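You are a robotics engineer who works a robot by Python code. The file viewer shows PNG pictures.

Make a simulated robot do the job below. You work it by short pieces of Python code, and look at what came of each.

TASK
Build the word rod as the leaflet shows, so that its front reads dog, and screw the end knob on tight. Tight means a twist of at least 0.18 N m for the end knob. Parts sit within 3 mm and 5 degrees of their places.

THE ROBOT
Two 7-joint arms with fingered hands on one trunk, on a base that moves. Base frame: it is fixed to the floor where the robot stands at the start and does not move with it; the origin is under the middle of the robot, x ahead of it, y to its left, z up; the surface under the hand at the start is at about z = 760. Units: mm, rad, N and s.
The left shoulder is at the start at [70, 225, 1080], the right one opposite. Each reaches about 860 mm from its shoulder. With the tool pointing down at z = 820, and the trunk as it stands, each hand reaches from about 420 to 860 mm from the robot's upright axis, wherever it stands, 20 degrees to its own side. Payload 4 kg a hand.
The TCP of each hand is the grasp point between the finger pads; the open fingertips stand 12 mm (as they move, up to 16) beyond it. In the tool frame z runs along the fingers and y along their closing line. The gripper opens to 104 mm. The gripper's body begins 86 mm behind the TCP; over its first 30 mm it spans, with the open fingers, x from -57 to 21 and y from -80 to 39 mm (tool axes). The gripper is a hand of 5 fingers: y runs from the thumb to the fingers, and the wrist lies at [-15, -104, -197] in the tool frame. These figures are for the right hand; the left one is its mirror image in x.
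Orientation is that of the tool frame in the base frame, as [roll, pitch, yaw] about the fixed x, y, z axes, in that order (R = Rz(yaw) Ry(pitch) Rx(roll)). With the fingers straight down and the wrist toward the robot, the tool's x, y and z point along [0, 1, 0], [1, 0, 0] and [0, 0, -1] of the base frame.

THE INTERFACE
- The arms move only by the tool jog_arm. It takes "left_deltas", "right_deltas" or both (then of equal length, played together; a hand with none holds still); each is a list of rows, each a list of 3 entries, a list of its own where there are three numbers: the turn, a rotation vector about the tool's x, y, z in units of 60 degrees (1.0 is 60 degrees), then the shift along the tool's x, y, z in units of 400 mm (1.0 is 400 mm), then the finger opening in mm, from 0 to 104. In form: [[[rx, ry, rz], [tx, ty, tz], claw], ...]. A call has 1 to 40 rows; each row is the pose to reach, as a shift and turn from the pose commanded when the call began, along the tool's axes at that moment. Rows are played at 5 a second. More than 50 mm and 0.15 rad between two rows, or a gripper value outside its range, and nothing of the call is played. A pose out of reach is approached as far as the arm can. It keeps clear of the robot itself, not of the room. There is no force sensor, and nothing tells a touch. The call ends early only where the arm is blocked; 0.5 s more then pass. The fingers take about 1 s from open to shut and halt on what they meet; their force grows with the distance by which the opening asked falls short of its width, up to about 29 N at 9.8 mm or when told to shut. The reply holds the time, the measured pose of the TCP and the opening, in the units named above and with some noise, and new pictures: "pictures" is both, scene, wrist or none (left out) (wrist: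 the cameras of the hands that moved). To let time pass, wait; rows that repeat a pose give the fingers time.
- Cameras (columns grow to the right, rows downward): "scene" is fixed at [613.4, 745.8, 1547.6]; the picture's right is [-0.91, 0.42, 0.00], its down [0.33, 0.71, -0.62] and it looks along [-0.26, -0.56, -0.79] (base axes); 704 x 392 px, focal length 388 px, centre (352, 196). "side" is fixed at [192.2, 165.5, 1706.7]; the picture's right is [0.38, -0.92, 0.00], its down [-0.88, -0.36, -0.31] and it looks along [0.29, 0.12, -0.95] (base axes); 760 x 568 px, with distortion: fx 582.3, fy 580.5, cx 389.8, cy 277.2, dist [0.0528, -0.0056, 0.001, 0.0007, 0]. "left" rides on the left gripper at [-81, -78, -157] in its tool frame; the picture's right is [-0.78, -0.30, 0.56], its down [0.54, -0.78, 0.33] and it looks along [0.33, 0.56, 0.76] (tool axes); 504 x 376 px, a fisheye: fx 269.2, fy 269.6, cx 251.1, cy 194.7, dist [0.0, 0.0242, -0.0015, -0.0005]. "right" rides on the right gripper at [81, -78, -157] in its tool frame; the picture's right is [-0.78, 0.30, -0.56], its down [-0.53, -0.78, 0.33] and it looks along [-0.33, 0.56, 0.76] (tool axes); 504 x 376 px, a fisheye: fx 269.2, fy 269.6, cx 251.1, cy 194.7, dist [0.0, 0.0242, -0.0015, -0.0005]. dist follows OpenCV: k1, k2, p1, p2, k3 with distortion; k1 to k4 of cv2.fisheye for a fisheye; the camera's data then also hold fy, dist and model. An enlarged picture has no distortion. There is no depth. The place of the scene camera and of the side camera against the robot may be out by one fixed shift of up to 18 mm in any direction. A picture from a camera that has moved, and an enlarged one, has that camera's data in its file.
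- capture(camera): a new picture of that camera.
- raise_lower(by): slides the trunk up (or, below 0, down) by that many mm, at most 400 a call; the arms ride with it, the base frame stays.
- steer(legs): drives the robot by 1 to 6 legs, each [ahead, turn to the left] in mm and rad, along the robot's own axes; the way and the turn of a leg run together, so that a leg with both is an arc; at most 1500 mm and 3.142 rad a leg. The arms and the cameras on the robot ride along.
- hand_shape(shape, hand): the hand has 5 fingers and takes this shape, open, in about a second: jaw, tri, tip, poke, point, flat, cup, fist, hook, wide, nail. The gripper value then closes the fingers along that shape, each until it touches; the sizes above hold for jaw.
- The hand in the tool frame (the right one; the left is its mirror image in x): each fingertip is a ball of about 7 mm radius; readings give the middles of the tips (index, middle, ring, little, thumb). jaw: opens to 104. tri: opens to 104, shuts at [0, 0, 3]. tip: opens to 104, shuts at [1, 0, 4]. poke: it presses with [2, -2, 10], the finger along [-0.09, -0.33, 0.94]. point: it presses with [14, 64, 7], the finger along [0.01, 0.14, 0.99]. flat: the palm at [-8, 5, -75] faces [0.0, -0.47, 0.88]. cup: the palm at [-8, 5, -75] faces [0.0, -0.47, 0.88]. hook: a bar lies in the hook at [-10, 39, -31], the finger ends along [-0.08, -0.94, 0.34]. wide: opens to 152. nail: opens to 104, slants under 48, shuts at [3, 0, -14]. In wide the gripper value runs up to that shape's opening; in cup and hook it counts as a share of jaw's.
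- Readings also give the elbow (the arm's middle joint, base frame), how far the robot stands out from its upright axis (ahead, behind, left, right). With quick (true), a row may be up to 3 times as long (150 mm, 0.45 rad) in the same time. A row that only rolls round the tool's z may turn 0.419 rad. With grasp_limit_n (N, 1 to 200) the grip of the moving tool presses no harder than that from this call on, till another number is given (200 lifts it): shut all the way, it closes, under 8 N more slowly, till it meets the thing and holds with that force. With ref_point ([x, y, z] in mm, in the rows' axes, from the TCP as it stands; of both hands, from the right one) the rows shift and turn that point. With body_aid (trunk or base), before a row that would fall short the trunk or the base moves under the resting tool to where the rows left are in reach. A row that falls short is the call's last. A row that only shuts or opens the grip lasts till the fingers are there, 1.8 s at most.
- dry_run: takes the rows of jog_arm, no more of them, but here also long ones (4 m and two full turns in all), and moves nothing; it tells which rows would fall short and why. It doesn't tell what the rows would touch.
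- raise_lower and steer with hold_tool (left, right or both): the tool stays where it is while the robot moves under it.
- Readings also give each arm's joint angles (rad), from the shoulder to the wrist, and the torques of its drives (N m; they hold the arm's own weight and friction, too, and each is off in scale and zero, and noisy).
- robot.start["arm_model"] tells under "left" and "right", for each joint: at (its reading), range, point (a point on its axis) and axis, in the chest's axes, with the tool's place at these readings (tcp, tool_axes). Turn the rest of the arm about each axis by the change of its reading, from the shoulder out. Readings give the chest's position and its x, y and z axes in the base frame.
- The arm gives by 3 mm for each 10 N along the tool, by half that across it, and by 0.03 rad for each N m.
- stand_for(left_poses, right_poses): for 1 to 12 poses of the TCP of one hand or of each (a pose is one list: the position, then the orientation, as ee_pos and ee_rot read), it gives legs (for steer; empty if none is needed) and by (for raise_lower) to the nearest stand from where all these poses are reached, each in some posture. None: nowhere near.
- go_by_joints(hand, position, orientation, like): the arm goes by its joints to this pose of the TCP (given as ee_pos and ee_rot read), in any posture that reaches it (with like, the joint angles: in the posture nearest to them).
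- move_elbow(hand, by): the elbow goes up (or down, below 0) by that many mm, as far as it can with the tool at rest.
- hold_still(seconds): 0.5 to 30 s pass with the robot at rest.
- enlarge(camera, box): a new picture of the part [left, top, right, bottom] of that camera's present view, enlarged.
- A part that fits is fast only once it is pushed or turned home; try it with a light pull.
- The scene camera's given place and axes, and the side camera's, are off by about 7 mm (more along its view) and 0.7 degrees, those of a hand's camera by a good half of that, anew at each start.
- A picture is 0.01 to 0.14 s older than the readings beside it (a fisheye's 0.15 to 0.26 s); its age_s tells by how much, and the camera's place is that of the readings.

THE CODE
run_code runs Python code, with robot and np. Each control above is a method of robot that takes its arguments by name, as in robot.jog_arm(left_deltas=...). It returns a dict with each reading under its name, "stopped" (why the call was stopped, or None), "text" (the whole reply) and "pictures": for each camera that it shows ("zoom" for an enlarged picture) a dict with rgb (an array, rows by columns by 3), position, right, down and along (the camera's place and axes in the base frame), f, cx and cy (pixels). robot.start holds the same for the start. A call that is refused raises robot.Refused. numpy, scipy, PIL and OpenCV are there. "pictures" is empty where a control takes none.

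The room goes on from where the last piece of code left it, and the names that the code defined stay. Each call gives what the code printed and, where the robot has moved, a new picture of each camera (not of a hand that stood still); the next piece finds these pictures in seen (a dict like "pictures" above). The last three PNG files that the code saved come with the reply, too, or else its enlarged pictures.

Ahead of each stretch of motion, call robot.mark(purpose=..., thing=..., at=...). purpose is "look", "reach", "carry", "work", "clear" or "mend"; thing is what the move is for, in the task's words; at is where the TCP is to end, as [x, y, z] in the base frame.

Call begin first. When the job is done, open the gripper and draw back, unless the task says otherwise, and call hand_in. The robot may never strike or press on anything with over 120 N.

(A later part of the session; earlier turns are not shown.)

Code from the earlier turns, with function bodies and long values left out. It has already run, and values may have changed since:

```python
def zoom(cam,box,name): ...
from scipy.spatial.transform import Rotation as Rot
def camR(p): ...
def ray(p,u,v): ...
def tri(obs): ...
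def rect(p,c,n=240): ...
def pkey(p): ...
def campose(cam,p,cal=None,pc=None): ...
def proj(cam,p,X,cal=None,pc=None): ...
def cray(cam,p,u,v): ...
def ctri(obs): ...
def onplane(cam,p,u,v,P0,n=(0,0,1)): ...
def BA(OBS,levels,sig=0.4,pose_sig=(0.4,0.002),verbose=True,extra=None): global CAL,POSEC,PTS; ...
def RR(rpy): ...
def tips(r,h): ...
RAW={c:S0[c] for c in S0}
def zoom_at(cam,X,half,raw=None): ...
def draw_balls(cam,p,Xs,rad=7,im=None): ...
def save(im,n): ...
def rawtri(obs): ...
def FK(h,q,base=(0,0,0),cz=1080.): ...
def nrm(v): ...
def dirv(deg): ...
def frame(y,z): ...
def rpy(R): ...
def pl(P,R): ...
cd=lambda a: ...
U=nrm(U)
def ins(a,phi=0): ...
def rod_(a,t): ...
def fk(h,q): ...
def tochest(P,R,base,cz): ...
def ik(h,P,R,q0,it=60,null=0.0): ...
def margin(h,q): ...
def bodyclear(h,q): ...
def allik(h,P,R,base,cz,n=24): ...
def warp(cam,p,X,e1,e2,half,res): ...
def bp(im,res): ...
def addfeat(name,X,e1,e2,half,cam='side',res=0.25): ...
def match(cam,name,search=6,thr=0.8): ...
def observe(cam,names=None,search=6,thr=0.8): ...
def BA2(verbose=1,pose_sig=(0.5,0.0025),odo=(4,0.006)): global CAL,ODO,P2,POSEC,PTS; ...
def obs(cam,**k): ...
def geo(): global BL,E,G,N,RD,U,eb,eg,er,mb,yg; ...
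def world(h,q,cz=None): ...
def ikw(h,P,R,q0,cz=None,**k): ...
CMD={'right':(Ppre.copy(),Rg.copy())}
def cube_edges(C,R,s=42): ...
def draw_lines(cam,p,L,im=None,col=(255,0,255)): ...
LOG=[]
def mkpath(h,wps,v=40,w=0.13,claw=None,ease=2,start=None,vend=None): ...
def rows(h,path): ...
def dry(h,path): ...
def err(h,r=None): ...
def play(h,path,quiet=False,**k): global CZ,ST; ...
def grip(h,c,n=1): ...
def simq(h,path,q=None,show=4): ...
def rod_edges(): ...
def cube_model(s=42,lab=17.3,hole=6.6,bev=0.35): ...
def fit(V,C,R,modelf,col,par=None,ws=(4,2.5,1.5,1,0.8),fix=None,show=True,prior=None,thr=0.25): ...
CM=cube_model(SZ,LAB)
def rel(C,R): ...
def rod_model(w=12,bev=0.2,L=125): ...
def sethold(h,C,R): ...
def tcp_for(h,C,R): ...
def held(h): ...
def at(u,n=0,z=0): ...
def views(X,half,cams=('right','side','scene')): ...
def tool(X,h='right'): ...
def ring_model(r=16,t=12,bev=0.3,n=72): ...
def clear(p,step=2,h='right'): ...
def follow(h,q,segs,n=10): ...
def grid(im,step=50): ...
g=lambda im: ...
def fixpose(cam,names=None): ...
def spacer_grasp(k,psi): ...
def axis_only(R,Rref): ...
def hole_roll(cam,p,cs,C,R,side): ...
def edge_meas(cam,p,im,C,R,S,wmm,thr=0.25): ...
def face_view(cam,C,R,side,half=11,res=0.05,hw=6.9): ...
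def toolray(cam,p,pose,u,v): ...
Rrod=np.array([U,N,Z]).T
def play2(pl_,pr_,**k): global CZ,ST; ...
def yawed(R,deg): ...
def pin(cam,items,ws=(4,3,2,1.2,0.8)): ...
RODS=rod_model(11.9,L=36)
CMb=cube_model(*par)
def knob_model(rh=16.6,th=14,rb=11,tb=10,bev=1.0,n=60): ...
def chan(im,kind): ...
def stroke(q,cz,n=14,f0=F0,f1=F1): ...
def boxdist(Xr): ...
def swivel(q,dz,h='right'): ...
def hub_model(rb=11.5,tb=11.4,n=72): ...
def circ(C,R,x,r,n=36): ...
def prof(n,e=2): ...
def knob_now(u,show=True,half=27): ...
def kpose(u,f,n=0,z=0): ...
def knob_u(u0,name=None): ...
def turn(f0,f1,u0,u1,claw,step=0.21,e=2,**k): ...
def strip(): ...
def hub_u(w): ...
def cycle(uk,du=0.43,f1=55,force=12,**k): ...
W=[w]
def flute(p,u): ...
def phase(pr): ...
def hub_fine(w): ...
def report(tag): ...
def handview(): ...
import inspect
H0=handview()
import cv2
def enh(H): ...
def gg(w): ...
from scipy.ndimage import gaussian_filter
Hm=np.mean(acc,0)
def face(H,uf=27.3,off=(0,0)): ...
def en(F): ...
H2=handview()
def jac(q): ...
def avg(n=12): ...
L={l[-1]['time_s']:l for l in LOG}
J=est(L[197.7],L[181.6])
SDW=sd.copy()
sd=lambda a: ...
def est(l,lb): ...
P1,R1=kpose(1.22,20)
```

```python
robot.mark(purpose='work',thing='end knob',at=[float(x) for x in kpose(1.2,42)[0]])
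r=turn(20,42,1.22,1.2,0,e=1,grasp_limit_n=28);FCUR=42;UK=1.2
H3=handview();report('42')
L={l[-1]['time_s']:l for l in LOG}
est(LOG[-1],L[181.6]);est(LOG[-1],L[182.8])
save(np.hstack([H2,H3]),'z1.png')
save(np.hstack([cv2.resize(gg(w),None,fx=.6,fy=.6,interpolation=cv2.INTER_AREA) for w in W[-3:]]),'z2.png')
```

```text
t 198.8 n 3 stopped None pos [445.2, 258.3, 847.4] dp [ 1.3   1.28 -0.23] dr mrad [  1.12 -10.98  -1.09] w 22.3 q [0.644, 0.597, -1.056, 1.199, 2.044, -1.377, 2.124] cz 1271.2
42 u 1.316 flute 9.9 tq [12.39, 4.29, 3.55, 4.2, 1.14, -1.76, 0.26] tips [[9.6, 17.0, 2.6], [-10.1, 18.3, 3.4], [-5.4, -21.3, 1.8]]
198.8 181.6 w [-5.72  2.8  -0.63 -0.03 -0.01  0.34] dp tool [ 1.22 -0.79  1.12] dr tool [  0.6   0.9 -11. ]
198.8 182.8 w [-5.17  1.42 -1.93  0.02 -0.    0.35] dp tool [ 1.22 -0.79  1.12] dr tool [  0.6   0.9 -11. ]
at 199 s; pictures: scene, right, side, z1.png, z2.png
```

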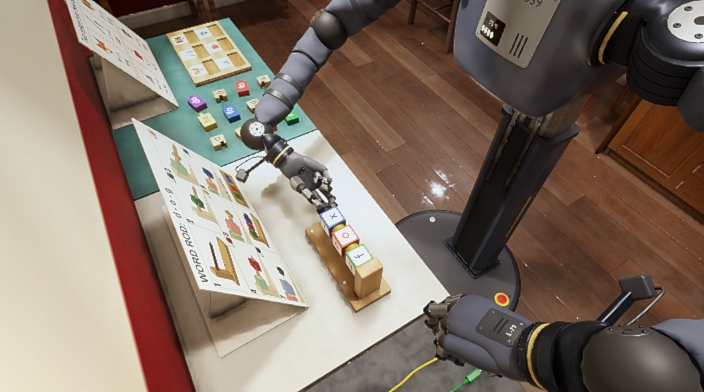

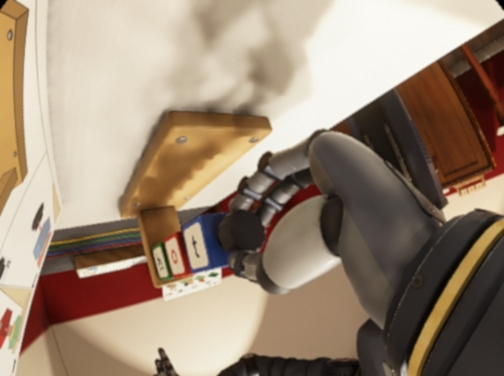

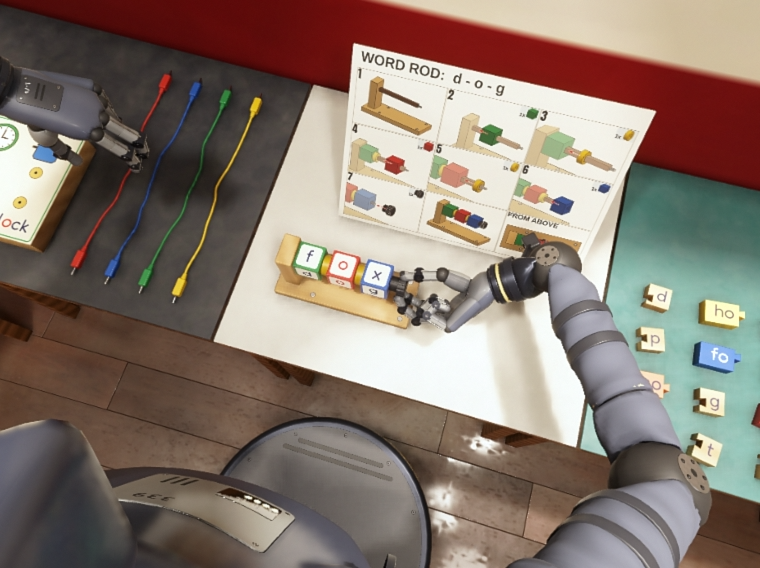

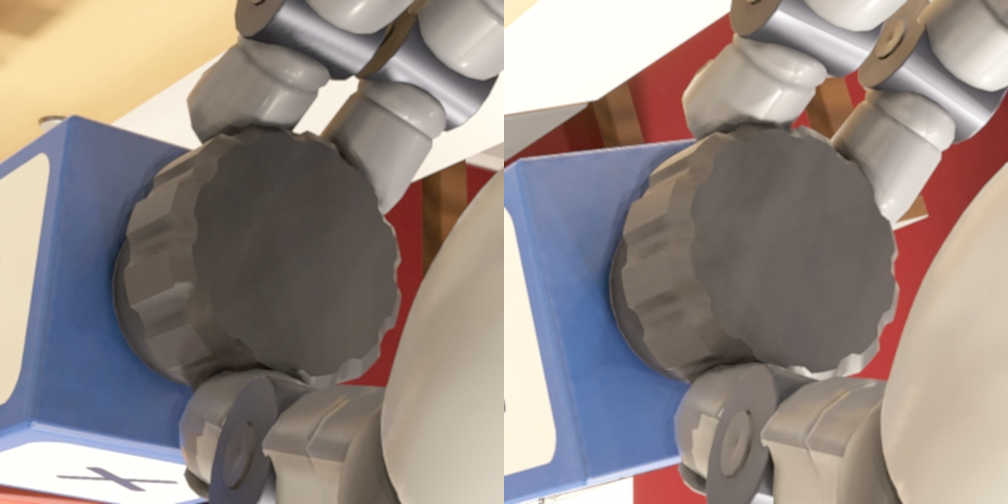

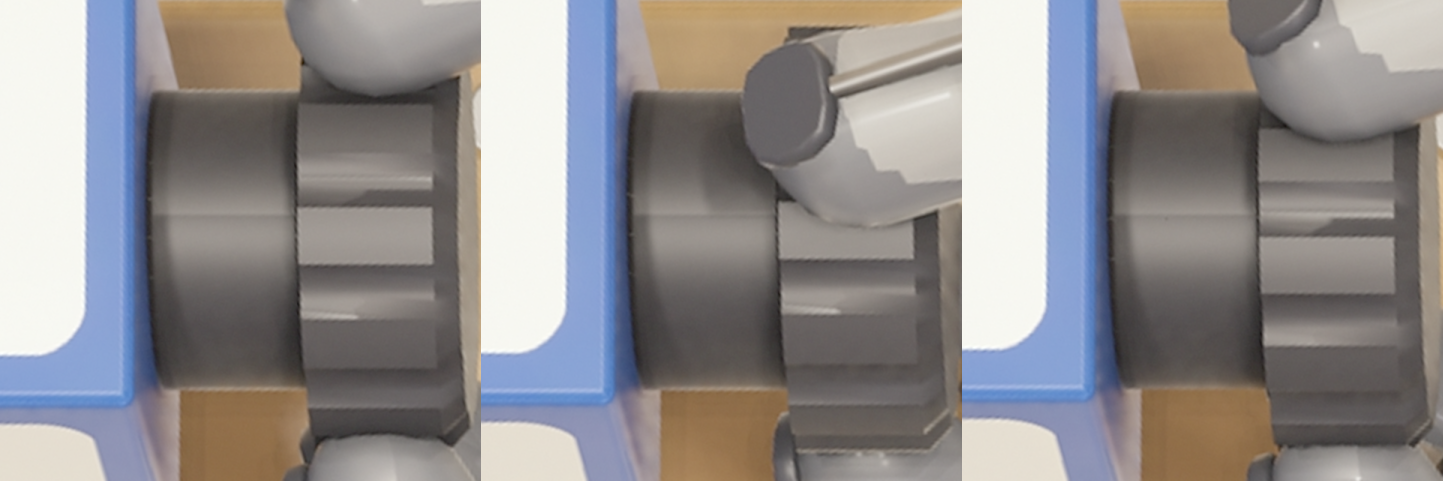

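```python
robot.mark(purpose='work',thing='end knob',at=[float(x) for x in kpose(1.17,56)[0]])
r=turn(42,56,1.2,1.17,0,e=1,grasp_limit_n=28);FCUR=56;UK=1.17
H4=handview();report('56')
est(LOG[-1],L[182.8]);est(LOG[-1],L[173.8]);est(LOG[-1],L[165.8]);est(LOG[-1],L[158.4])
save(np.hstack([H3,H4]),'z1.png')
save(np.hstack([cv2.resize(gg(w),None,fx=.6,fy=.6,interpolation=cv2.INTER_AREA) for w in W[-3:]]),'z2.png')
```

```text
t 199.7 n 3 stopped None pos [445.2, 258.2, 847.4] dp [ 1.24  1.14 -0.41] dr mrad [  1.21 -16.35  -1.23] w 21.7 q [0.682, 0.522, -1.07, 1.035, 2.126, -1.539, 2.234] cz 1271.2
56 u 1.233 flute 21.2 tq [15.04, 3.98, 3.53, 4.03, 1.53, -1.58, 0.39] tips [[9.6, 17.0, 2.6], [-10.1, 18.3, 3.4], [-4.0, -19.9, 1.6]]
199.7 182.8 w [-4.76  0.4  -1.35  0.01 -0.01  0.52] dp tool [ 1.1  -0.9   0.99] dr tool [  0.6   1.3 -16.4]
199.7 173.8 w [-5.6   1.04 -2.52 -0.    0.    0.35] dp tool [ 1.1  -0.9   0.99] dr tool [  0.6   1.3 -16.4]
199.7 165.8 w [-3.17  0.5  -1.63 -0.01  0.    0.5 ] dp tool [ 1.1  -0.9   0.99] dr tool [  0.6   1.3 -16.4]
199.7 158.4 w [-3.85 -0.69 -1.16 -0.   -0.01  0.42] dp tool [ 1.1  -0.9   0.99] dr tool [  0.6   1.3 -16.4]
at 200 s; pictures: scene, right, side, z1.png, z2.png
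```

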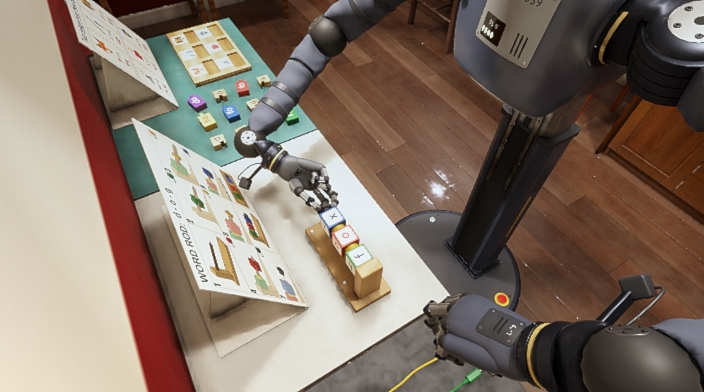

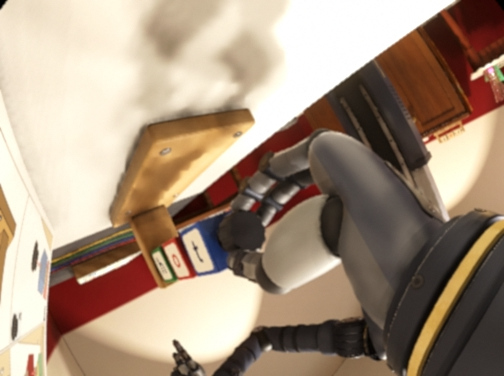

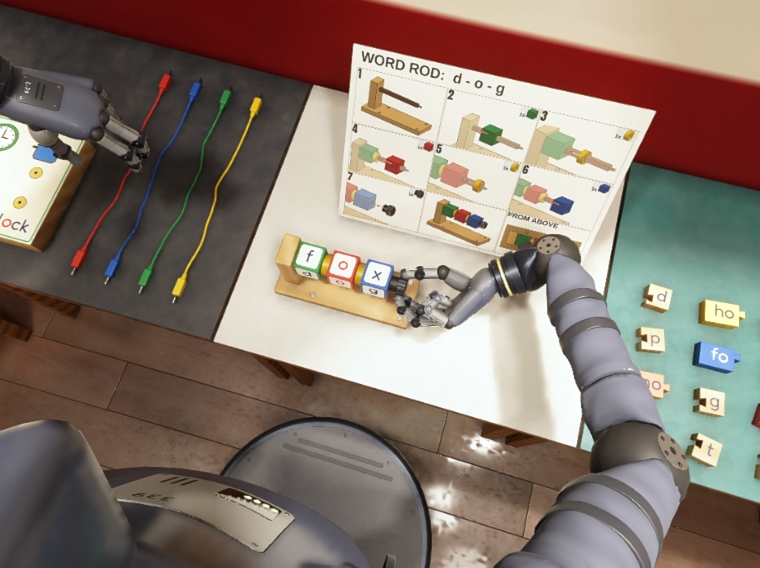

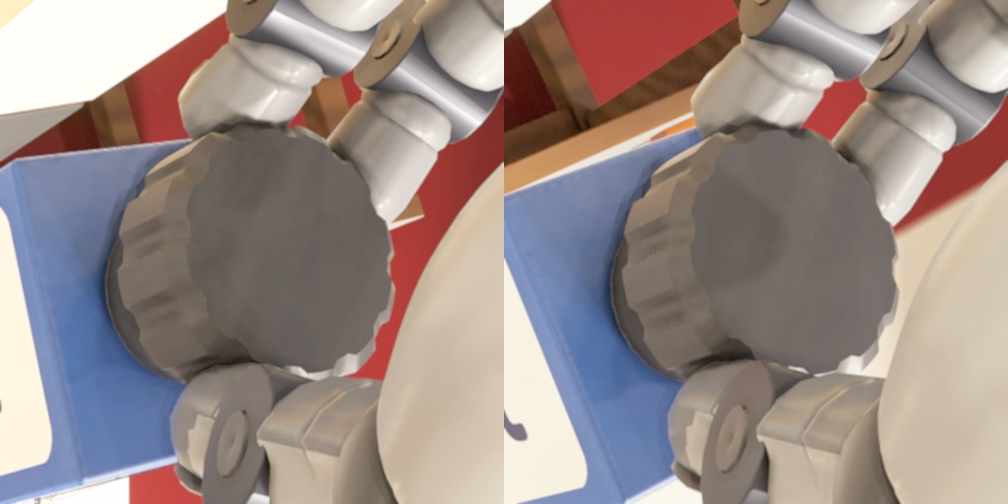

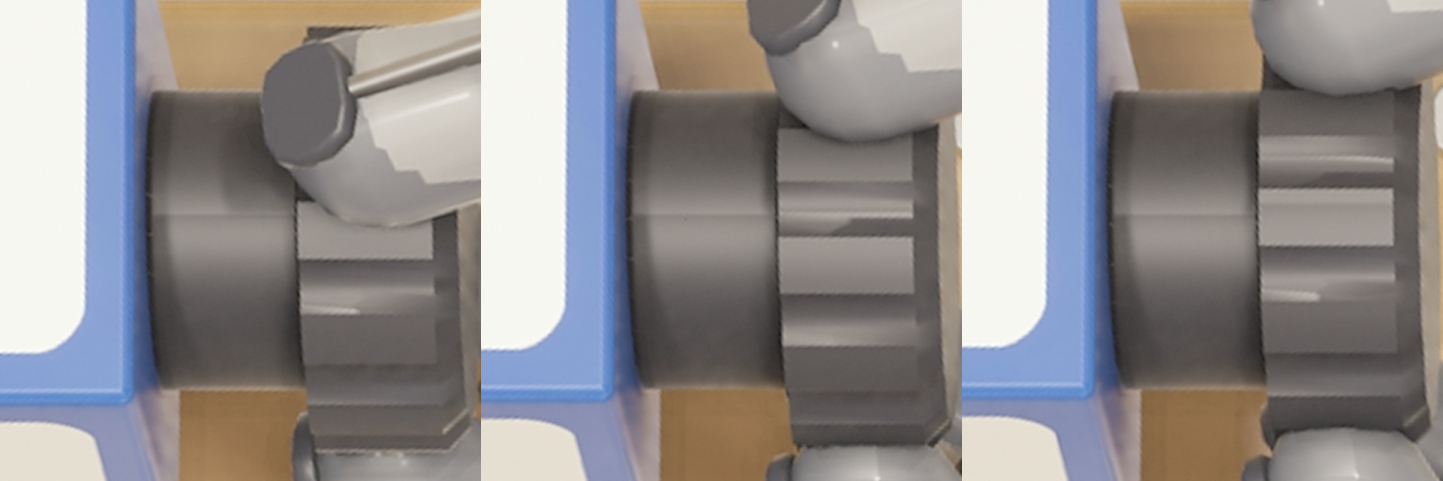

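```python
def cubes():
    out=[]
    for col,u,M in(('green',-127.4,CM),('red',-73.3,CM),('blue',-19.5,CMb)):
        X=at(u);V=views(X,42,('side','scene'))
        C_,R_,_=fit(V,X,Rrod.copy(),lambda:M,col,show=False);print(col,rel(C_,R_));out.append(V)
    return out
o=cubes()
save(np.vstack([np.hstack([cv2.resize(V[c]['rgb'],(450,450)) for V in o]) for c in('side','scene')]),'z1.png')
```

```text
fit n {'side': 114, 'scene': 68} med res 0.08 []
green ('u,n,z from rod end', array([-127.46,   -0.05,   -0.27]), 'turn deg about u,n,z', array([-0.41,  0.11, -0.08]))
fit n {'side': 120, 'scene': 74} med res 0.10 []
red ('u,n,z from rod end', array([-73.49,   0.09,  -0.23]), 'turn deg about u,n,z', array([-1.04, -0.41, -0.21]))
fit n {'side': 112, 'scene': 60} med res 0.16 []
blue ('u,n,z from rod end', array([-19.77,  -0.24,   0.4 ]), 'turn deg about u,n,z', array([-4.45, -0.25, -0.09]))
at 200 s; pictures: z1.png
```

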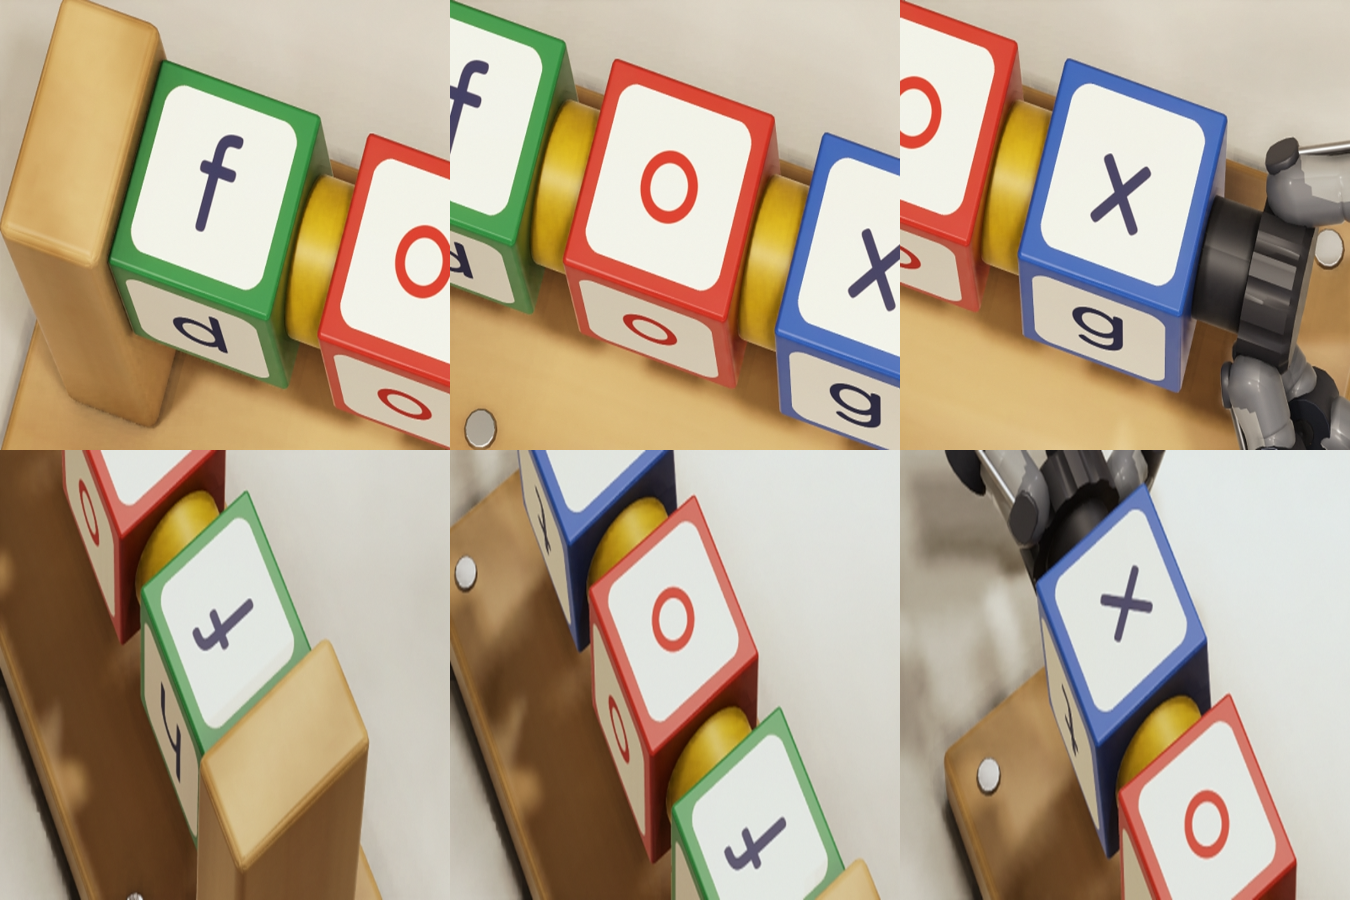

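```python
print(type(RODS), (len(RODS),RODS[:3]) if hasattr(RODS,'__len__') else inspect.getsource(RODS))
print(len(CM),len(CMb),np.abs(np.array([a[0] for a in CM])).max(0),np.abs(np.array([a[0] for a in CMb])).max(0))
for rep in range(2):
  for col,u,M in(('green',-127.4,CM),('red',-73.4,CM),('blue',-19.7,CMb)):
    X=at(u);V=views(X,36,('side','scene','right'))
    R00=Rot.from_rotvec(U*np.radians(-4 if col=='blue' else 0)).as_matrix()@Rrod
    for cams in (('side','scene'),('side','scene','right')):
        try:
            C_,R_,_=fit({c:V[c] for c in cams},X,R00.copy(),lambda:M,col,show=(col=='blue' and len(cams)==3),ws=(2,1.5,1,0.8));print(col,cams,rel(C_,R_)[1::2])
        except Exception as e: print(e)
```

```text
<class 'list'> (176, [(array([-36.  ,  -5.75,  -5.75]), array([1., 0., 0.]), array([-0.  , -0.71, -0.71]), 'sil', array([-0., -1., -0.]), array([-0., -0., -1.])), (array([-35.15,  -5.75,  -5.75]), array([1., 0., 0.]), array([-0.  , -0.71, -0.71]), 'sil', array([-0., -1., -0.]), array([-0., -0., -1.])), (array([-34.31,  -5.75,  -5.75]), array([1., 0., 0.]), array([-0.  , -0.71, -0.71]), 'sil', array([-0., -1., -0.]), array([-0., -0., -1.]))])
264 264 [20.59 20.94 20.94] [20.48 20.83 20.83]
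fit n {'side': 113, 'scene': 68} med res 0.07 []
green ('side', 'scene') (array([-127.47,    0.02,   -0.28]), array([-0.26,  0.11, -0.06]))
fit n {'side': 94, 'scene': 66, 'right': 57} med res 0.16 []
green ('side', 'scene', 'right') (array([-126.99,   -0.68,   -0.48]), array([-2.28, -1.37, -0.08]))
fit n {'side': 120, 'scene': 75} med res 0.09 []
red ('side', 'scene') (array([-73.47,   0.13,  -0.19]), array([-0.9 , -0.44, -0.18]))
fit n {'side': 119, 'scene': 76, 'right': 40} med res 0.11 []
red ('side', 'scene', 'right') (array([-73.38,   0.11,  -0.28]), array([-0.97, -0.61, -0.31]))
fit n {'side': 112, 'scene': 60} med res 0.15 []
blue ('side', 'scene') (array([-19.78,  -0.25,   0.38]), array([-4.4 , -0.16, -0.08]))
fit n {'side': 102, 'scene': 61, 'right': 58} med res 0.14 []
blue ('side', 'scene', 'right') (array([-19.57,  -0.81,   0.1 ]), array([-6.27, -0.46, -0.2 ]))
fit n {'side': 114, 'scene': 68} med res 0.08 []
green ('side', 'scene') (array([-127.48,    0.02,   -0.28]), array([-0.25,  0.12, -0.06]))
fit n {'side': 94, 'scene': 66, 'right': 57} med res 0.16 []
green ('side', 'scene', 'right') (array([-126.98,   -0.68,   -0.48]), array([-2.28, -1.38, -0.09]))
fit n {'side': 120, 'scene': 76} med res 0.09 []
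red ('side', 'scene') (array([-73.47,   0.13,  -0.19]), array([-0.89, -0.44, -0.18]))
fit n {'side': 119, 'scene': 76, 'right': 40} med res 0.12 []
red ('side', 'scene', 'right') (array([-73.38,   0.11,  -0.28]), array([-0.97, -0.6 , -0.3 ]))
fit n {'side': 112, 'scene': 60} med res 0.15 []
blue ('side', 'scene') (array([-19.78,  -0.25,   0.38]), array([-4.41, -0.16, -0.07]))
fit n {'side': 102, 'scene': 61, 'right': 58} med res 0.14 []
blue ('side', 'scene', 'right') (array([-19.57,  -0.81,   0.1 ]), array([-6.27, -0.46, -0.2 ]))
at 200 s; pictures: z1.png, z2.png, z3.png
```

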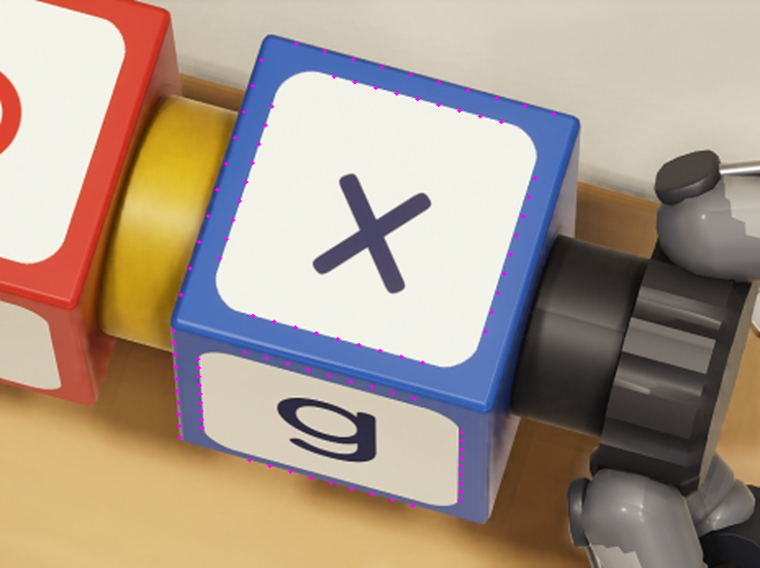

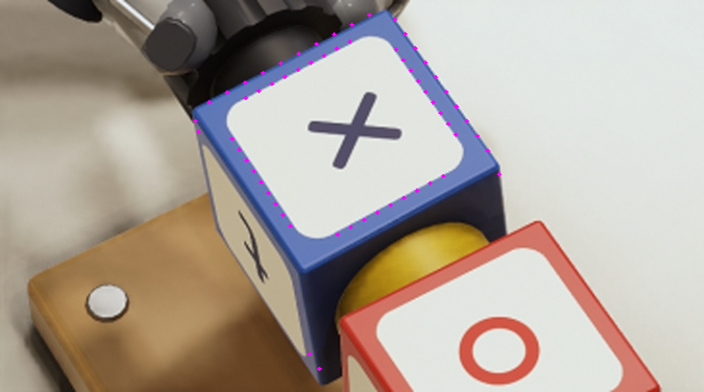

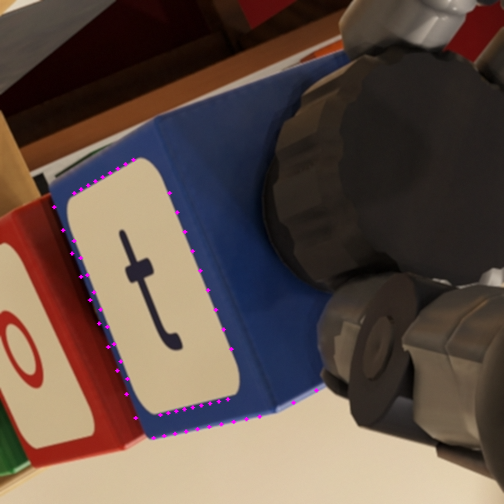

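```python
for nm in (('Cb','Rb'),('Cb1','Rb1'),('Cr_','Rr_'),('Cg_','Rg_'),('C1','R1')):
    try: print(nm,rel(globals()[nm[0]],globals()[nm[1]])[1::2])
    except Exception as e: print(nm,e)
from scipy.ndimage import gaussian_filter1d
# blue top-front edge and label edge in the stored side strips
for i,w in enumerate(W):
    pr=w[:,10:60].mean(1);b=pr[:,0]/(pr.sum(1)+1)
    gr=gaussian_filter1d(pr[:,0],2,order=1)
    a=520+np.argmin(gr[520:680]);c=700+np.argmax(gr[700:800]) 
    pr2=w[200:400].mean(0);e=np.argmin(gaussian_filter1d(pr2[:200,0],2,order=1))
    print(i,'top label edge',a*0.05,'front label edge',c*0.05,'label u',e*0.05)
# independent estimate: the same edges on each cube (bright labels only), side and scene cameras
print(set(a[3] for a in CM))
```

```text
('Cb', 'Rb') (array([-191.57,  220.7 ,  -66.5 ]), array([  0.  ,   0.  , 147.63]))
('Cb1', 'Rb1') (array([-191.23,  220.74,  -66.87]), array([  0.16,   0.73, 148.95]))
('Cr_', 'Rr_') (array([-73.33,   0.18,  -0.18]), array([-0.54, -0.31, -0.16]))
('Cg_', 'Rg_') (array([-127.41,    0.08,   -0.35]), array([-0.19, -0.02, -0.07]))
('C1', 'R1') (array([-19.4 ,  -0.07,  -0.44]), array([-83.74, -58.63,  83.74]))
0 top label edge 31.05 front label edge 36.65 label u 7.5
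1 top label edge 31.05 front label edge 36.65 label u 7.5
2 top label edge 31.05 front label edge 36.65 label u 7.5
3 top label edge 31.05 front label edge 36.65 label u 7.5
4 top label edge 31.05 front label edge 36.65 label u 7.5
5 top label edge 31.05 front label edge 36.65 label u 7.5
6 top label edge 31.05 front label edge 36.65 label u 7.5
7 top label edge 31.05 front label edge 36.65 label u 7.5
8 top label edge 31.05 front label edge 36.65 label u 7.5
9 top label edge 31.05 front label edge 36.65 label u 7.5
10 top label edge 31.05 front label edge 36.65 label u 7.5
11 top label edge 31.0 front label edge 36.6 label u 7.45
12 top label edge 31.0 front label edge 36.6 label u 7.45
13 top label edge 30.900000000000002 front label edge 36.5 label u 7.3500000000000005
14 top label edge 30.5 front label edge 36.15 label u 7.25
15 top label edge 29.900000000000002 front label edge 35.65 label u 7.15
16 top label edge 29.6 front label edge 35.35 label u 7.1000000000000005
17 top label edge 29.400000000000002 front label edge 35.15 label u 7.1000000000000005
18 top label edge 29.1 front label edge 35.0 label u 7.050000000000001
19 top label edge 28.900000000000002 front label edge 35.0 label u 7.050000000000001
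{'sil', 'lab'}
at 200 s; pictures: none, as the robot has not moved
```

```python
P,R=CMD['right']
robot.mark(purpose='clear',thing='end knob',at=[float(x) for x in P])
r=play('right',[(P,R,62)])
report('open')
save(np.hstack([cv2.resize(gg(w),None,fx=.7,fy=.7,interpolation=cv2.INTER_AREA) for w in W[-2:]]),'z2.png')
o=cubes()
est(LOG[-2],LOG[-1])
```

```text
t 201.4 n 1 stopped None pos [445.6, 257.2, 847.2] dp [ 1.64  0.14 -0.61] dr mrad [ 0.83 -3.31 -1.89] w 61.2 q [0.684, 0.52, -1.072, 1.028, 2.131, -1.546, 2.239] cz 1271.3
open u 1.391 flute 21.7 tq [14.61, 3.48, 4.21, 3.72, 1.17, -0.71, 0.01] tips [[9.0, 38.7, 4.0], [-9.0, 38.4, 4.4], [0.3, -39.3, 3.3]]
fit n {'side': 114, 'scene': 68} med res 0.08 []
green ('u,n,z from rod end', array([-127.47,   -0.05,   -0.27]), 'turn deg about u,n,z', array([-0.41,  0.11, -0.07]))
fit n {'side': 120, 'scene': 75} med res 0.10 []
red ('u,n,z from rod end', array([-73.5 ,   0.09,  -0.23]), 'turn deg about u,n,z', array([-1.04, -0.42, -0.22]))
fit n {'side': 112, 'scene': 62} med res 0.15 []
blue ('u,n,z from rod end', array([-19.64,  -0.25,   0.4 ]), 'turn deg about u,n,z', array([-4.14, -0.36, -0.29]))
199.7 201.4 w [-2.72  0.35 -1.48 -0.02  0.01  0.56] dp tool [ 1.1  -0.9   0.99] dr tool [  0.6   1.3 -16.4]
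at 201 s; pictures: scene, right, side, z2.png
```

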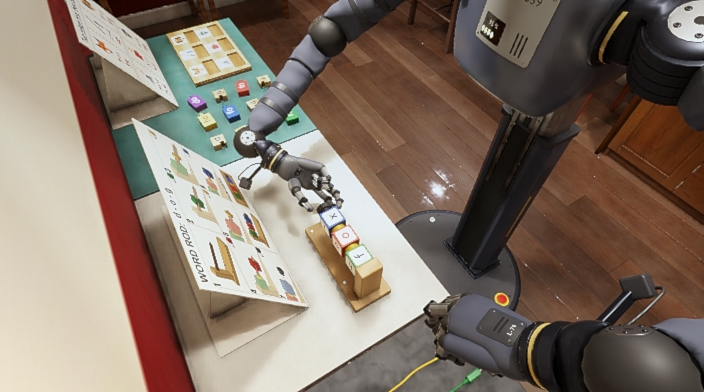

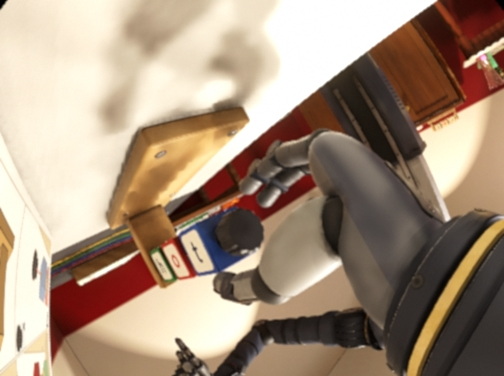

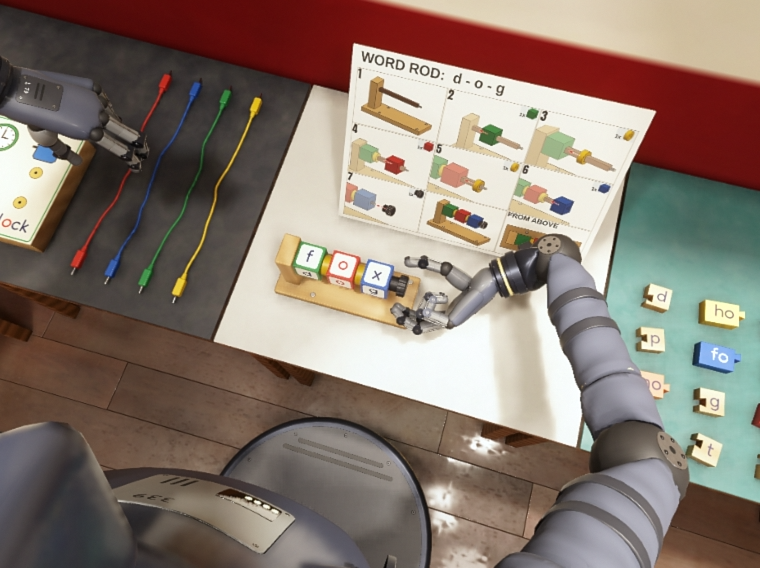

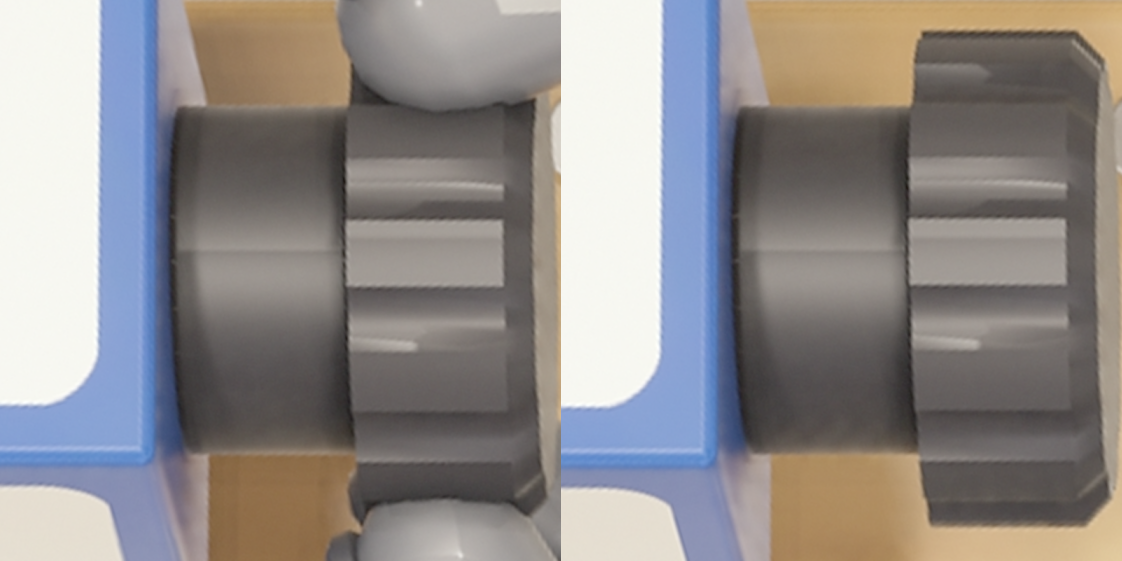

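```python
def sub(pr,lo,hi,sg):
    gr=sg*gaussian_filter1d(pr,2.5,order=1);i=lo+np.argmax(gr[lo:hi]);a,b,c=gr[i-1:i+2];return (i+0.5*(a-c)/(a-2*b+c))*0.05
for i,w in enumerate(W):
    if i<8: continue
    lw=np.log(w.mean(2)+5)
    print(i,'label u %.3f'%sub(w[200:450,:,0].mean(0),100,200,-1),'top label edge %.3f'%sub(w[:,10:60,0].mean(1),520,680,-1),'front label edge %.3f'%sub(w[:,10:60,0].mean(1),685,800,1),
      'hub edge %.3f'%sub(w[280:420,:,2].mean(0),235,300,-1),'grip end %.3f'%sub(lw[340:520].mean(0),690,745,-1))
```

```text
8 label u 7.471 top label edge 31.055 front label edge 36.647 hub edge 12.103 grip end 36.879
9 label u 7.471 top label edge 31.055 front label edge 36.646 hub edge 12.096 grip end 36.008
10 label u 7.471 top label edge 31.054 front label edge 36.645 hub edge 12.447 grip end 36.529
11 label u 7.443 top label edge 31.001 front label edge 36.591 hub edge 12.368 grip end 36.443
12 label u 7.443 top label edge 30.999 front label edge 36.592 hub edge 12.351 grip end 36.440
13 label u 7.372 top label edge 30.911 front label edge 36.516 hub edge 12.277 grip end 36.362
14 label u 7.260 top label edge 30.506 front label edge 36.164 hub edge 12.194 grip end 36.979
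15 label u 7.161 top label edge 29.903 front label edge 35.628 hub edge 12.118 grip end 36.122
16 label u 7.103 top label edge 29.591 front label edge 35.341 hub edge 12.061 grip end 36.051
17 label u 7.096 top label edge 29.405 front label edge 35.168 hub edge 12.064 grip end 36.065
18 label u 7.044 top label edge 29.097 front label edge 34.891 hub edge 12.031 grip end 36.017
19 label u 7.029 top label edge 28.889 front label edge 34.700 hub edge 12.013 grip end 35.980
20 label u 7.116 top label edge 29.050 front label edge 34.844 hub edge 12.105 grip end 36.122
at 201 s; pictures: none, as the robot has not moved
```

```python
RAW['right']=robot.capture(camera='right')['pictures']['right']
acc=[]
for i in range(6):
    pz=robot.enlarge(camera='right',box=[200,188,284,272])['pictures']['zoom'];acc.append(g(pz['rgb']).astype(np.float32))
H5=np.mean(acc,0)
def enh2(H):
    a=H[120:390,175:415].astype(np.float32).mean(2)
    b=(gaussian_filter(a,1.6)-gaussian_filter(a,9))/gaussian_filter(a,9)*80
    return cv2.resize(np.clip(128+b*75,0,255).astype(np.uint8),None,fx=2,fy=2,interpolation=cv2.INTER_CUBIC)
save(np.vstack([np.hstack([enh2(H0),enh2(H2),enh2(H3)]),np.hstack([enh2(Hm),enh2(H4),enh2(H5)])]),'z1.png')
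save(np.hstack([H4,H5.astype(np.uint8)]),'z2.png')
def enh3(w):
    a=np.log(w.mean(2)+5)[130:670,240:740];a=a-np.median(a[:,20:240],1,keepdims=True)
    b=gaussian_filter(a,2)-gaussian_filter(a,14);return np.clip(128+b*4000,0,255).astype(np.uint8)[:,:270]
save(np.vstack([np.hstack([enh3(w) for w in W[11:16]]),np.hstack([enh3(w) for w in W[16:21]])]),'z3.png')
```

```text
at 201 s; pictures: z1.png, z2.png, z3.png
```

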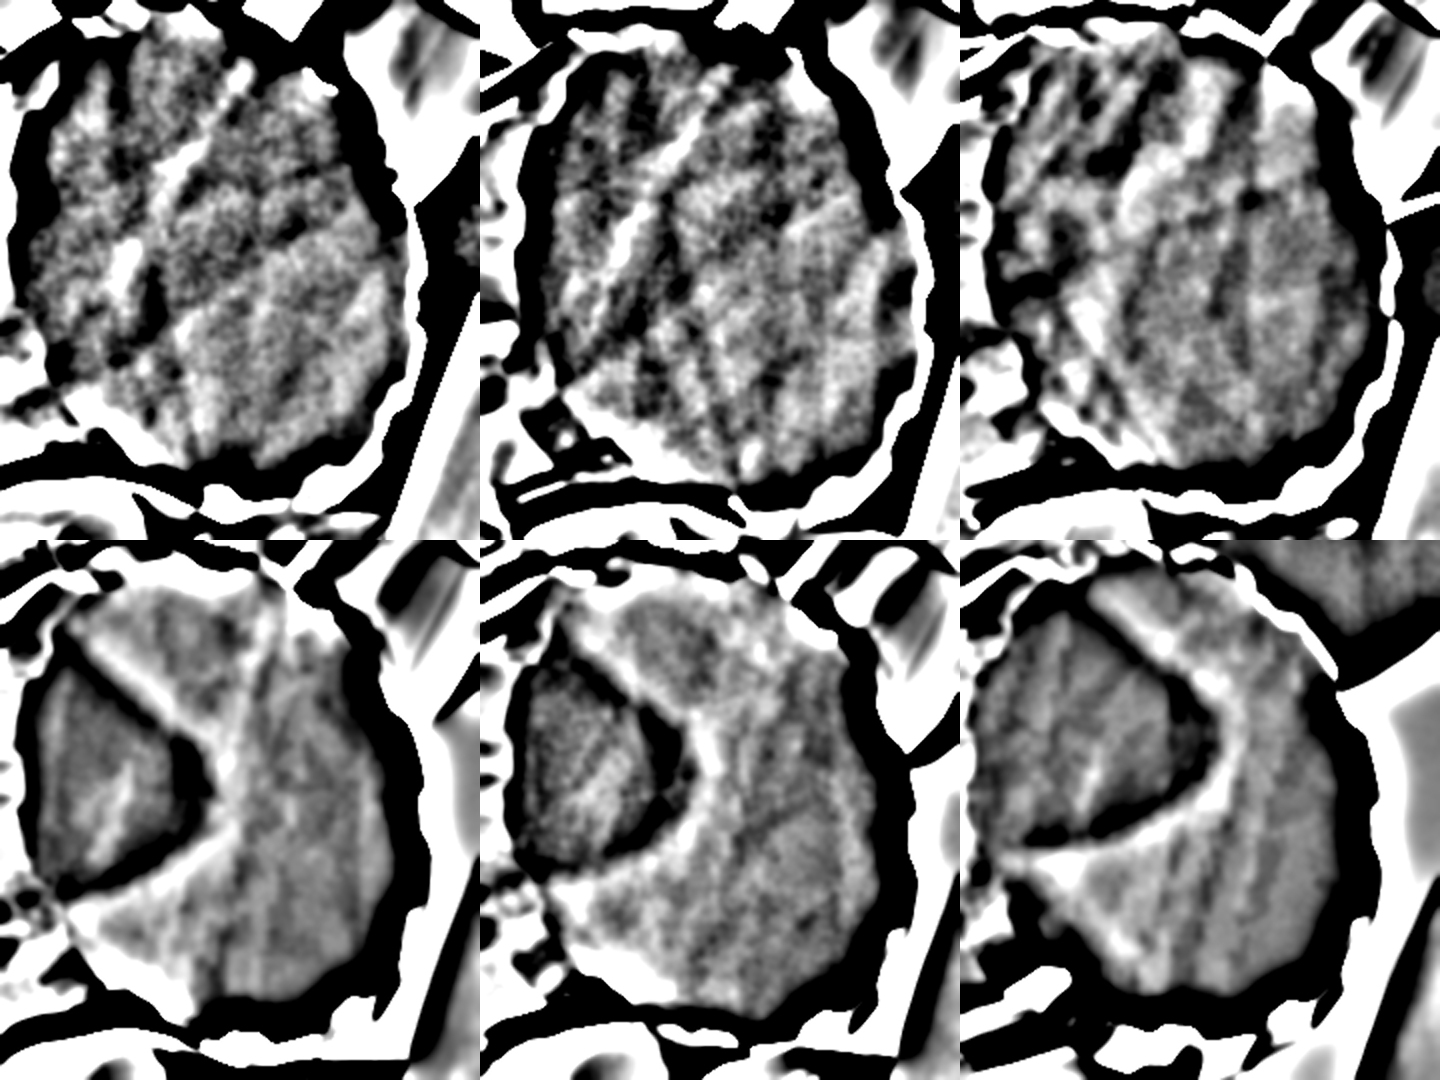

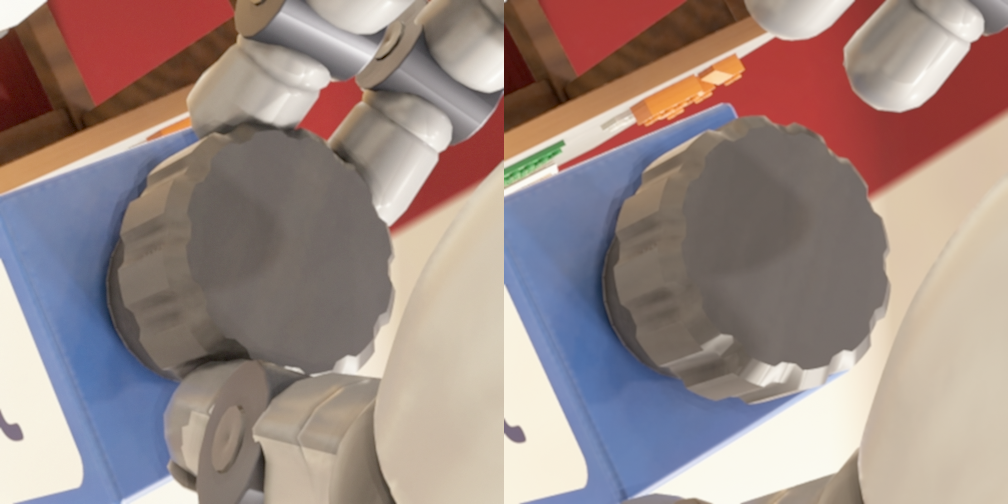

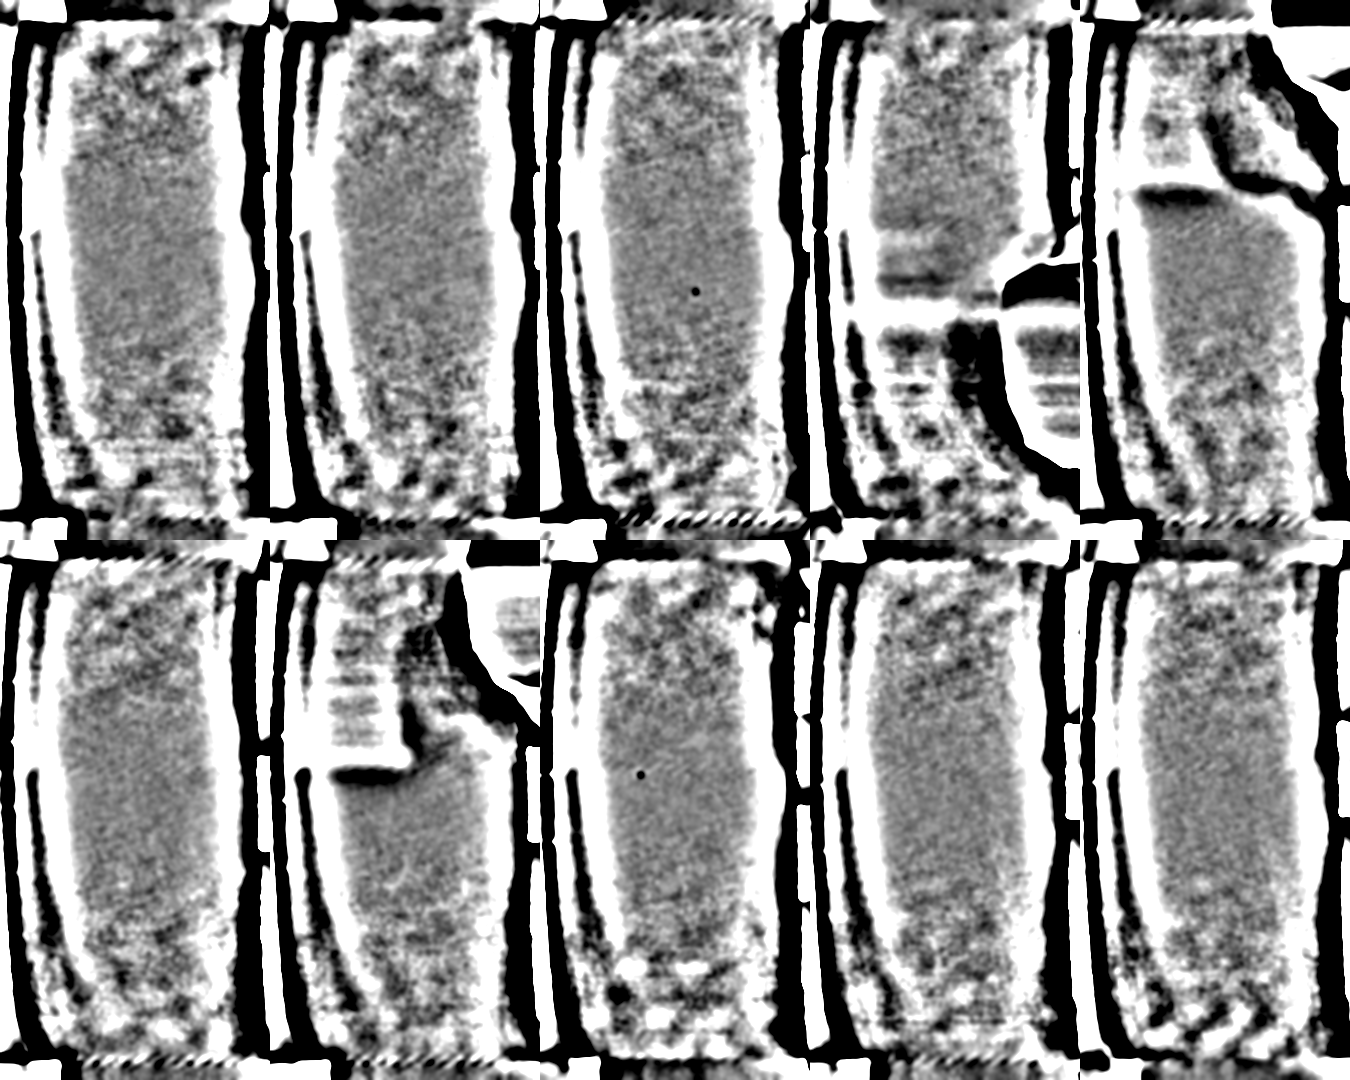

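```python
ss=prof(8,2)
def sm(x): x=np.clip(x,0,1);return x*x*(3-2*x)
p=[kpose(1.17+110*s,56-31*sm(s),-20*sm((s-0.2)/0.8),60*sm((s-0.2)/0.8))+(62,) for s in ss]
print([np.round(q[0]) for q in p])
d=robot.dry_run(right_deltas=rows('right',p));print(d['text'][:400])
robot.mark(purpose='clear',thing='end knob',at=[float(x) for x in p[-1][0]])
r=play('right',p)
report('end')
o=cubes()
V=views(at(-60),125,('side','scene'))
save(V['side']['rgb'],'z1.png');save(V['scene']['rgb'],'z2.png')
save(np.hstack([cv2.resize(gg(w),None,fx=.6,fy=.6,interpolation=cv2.INTER_AREA) for w in W[-2:]]),'z3.png')
```

```text
[array([445., 251., 848.]), array([446., 239., 848.]), array([447., 220., 852.]), array([444., 202., 867.]), array([440., 183., 885.]), array([437., 164., 901.]), array([436., 152., 907.]), array([437., 145., 907.])]
every row is in reach
right fingertips at the last pose, as now bent (base frame): [[429.0, 149.0, 869.0], [412.0, 147.0, 877.0], [424.0, 87.0, 924.0], [414.0, 80.0, 930.0], [453.0, 150.0, 943.0]]
t 203.5 n 8 stopped None pos [438.5, 145.4, 907.3] dp [ 1.73 -0.07 -0.09] dr mrad [-6.45 -1.07 -1.18] w 61.2 q [0.55, 0.967, -0.925, 1.518, 2.086, -1.319, 1.932] cz 1268.5
end u 1.388 flute 22.0 tq [12.23, 8.29, 5.97, 3.0, 1.06, -0.51, 0.02] tips [[9.0, 38.7, 4.0], [-9.0, 38.4, 4.4], [0.3, -39.3, 3.3]]
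fit n {'side': 114, 'scene': 68} med res 0.08 []
green ('u,n,z from rod end', array([-127.46,   -0.05,   -0.27]), 'turn deg about u,n,z', array([-0.41,  0.11, -0.08]))
fit n {'side': 120, 'scene': 74} med res 0.10 []
red ('u,n,z from rod end', array([-73.5 ,   0.09,  -0.23]), 'turn deg about u,n,z', array([-1.04, -0.42, -0.23]))
fit n {'side': 112, 'scene': 60} med res 0.15 []
blue ('u,n,z from rod end', array([-19.7 ,  -0.22,   0.31]), 'turn deg about u,n,z', array([-4.04, -0.16, -0.15]))
at 203 s; pictures: scene, right, side, z1.png, z2.png, z3.png
```

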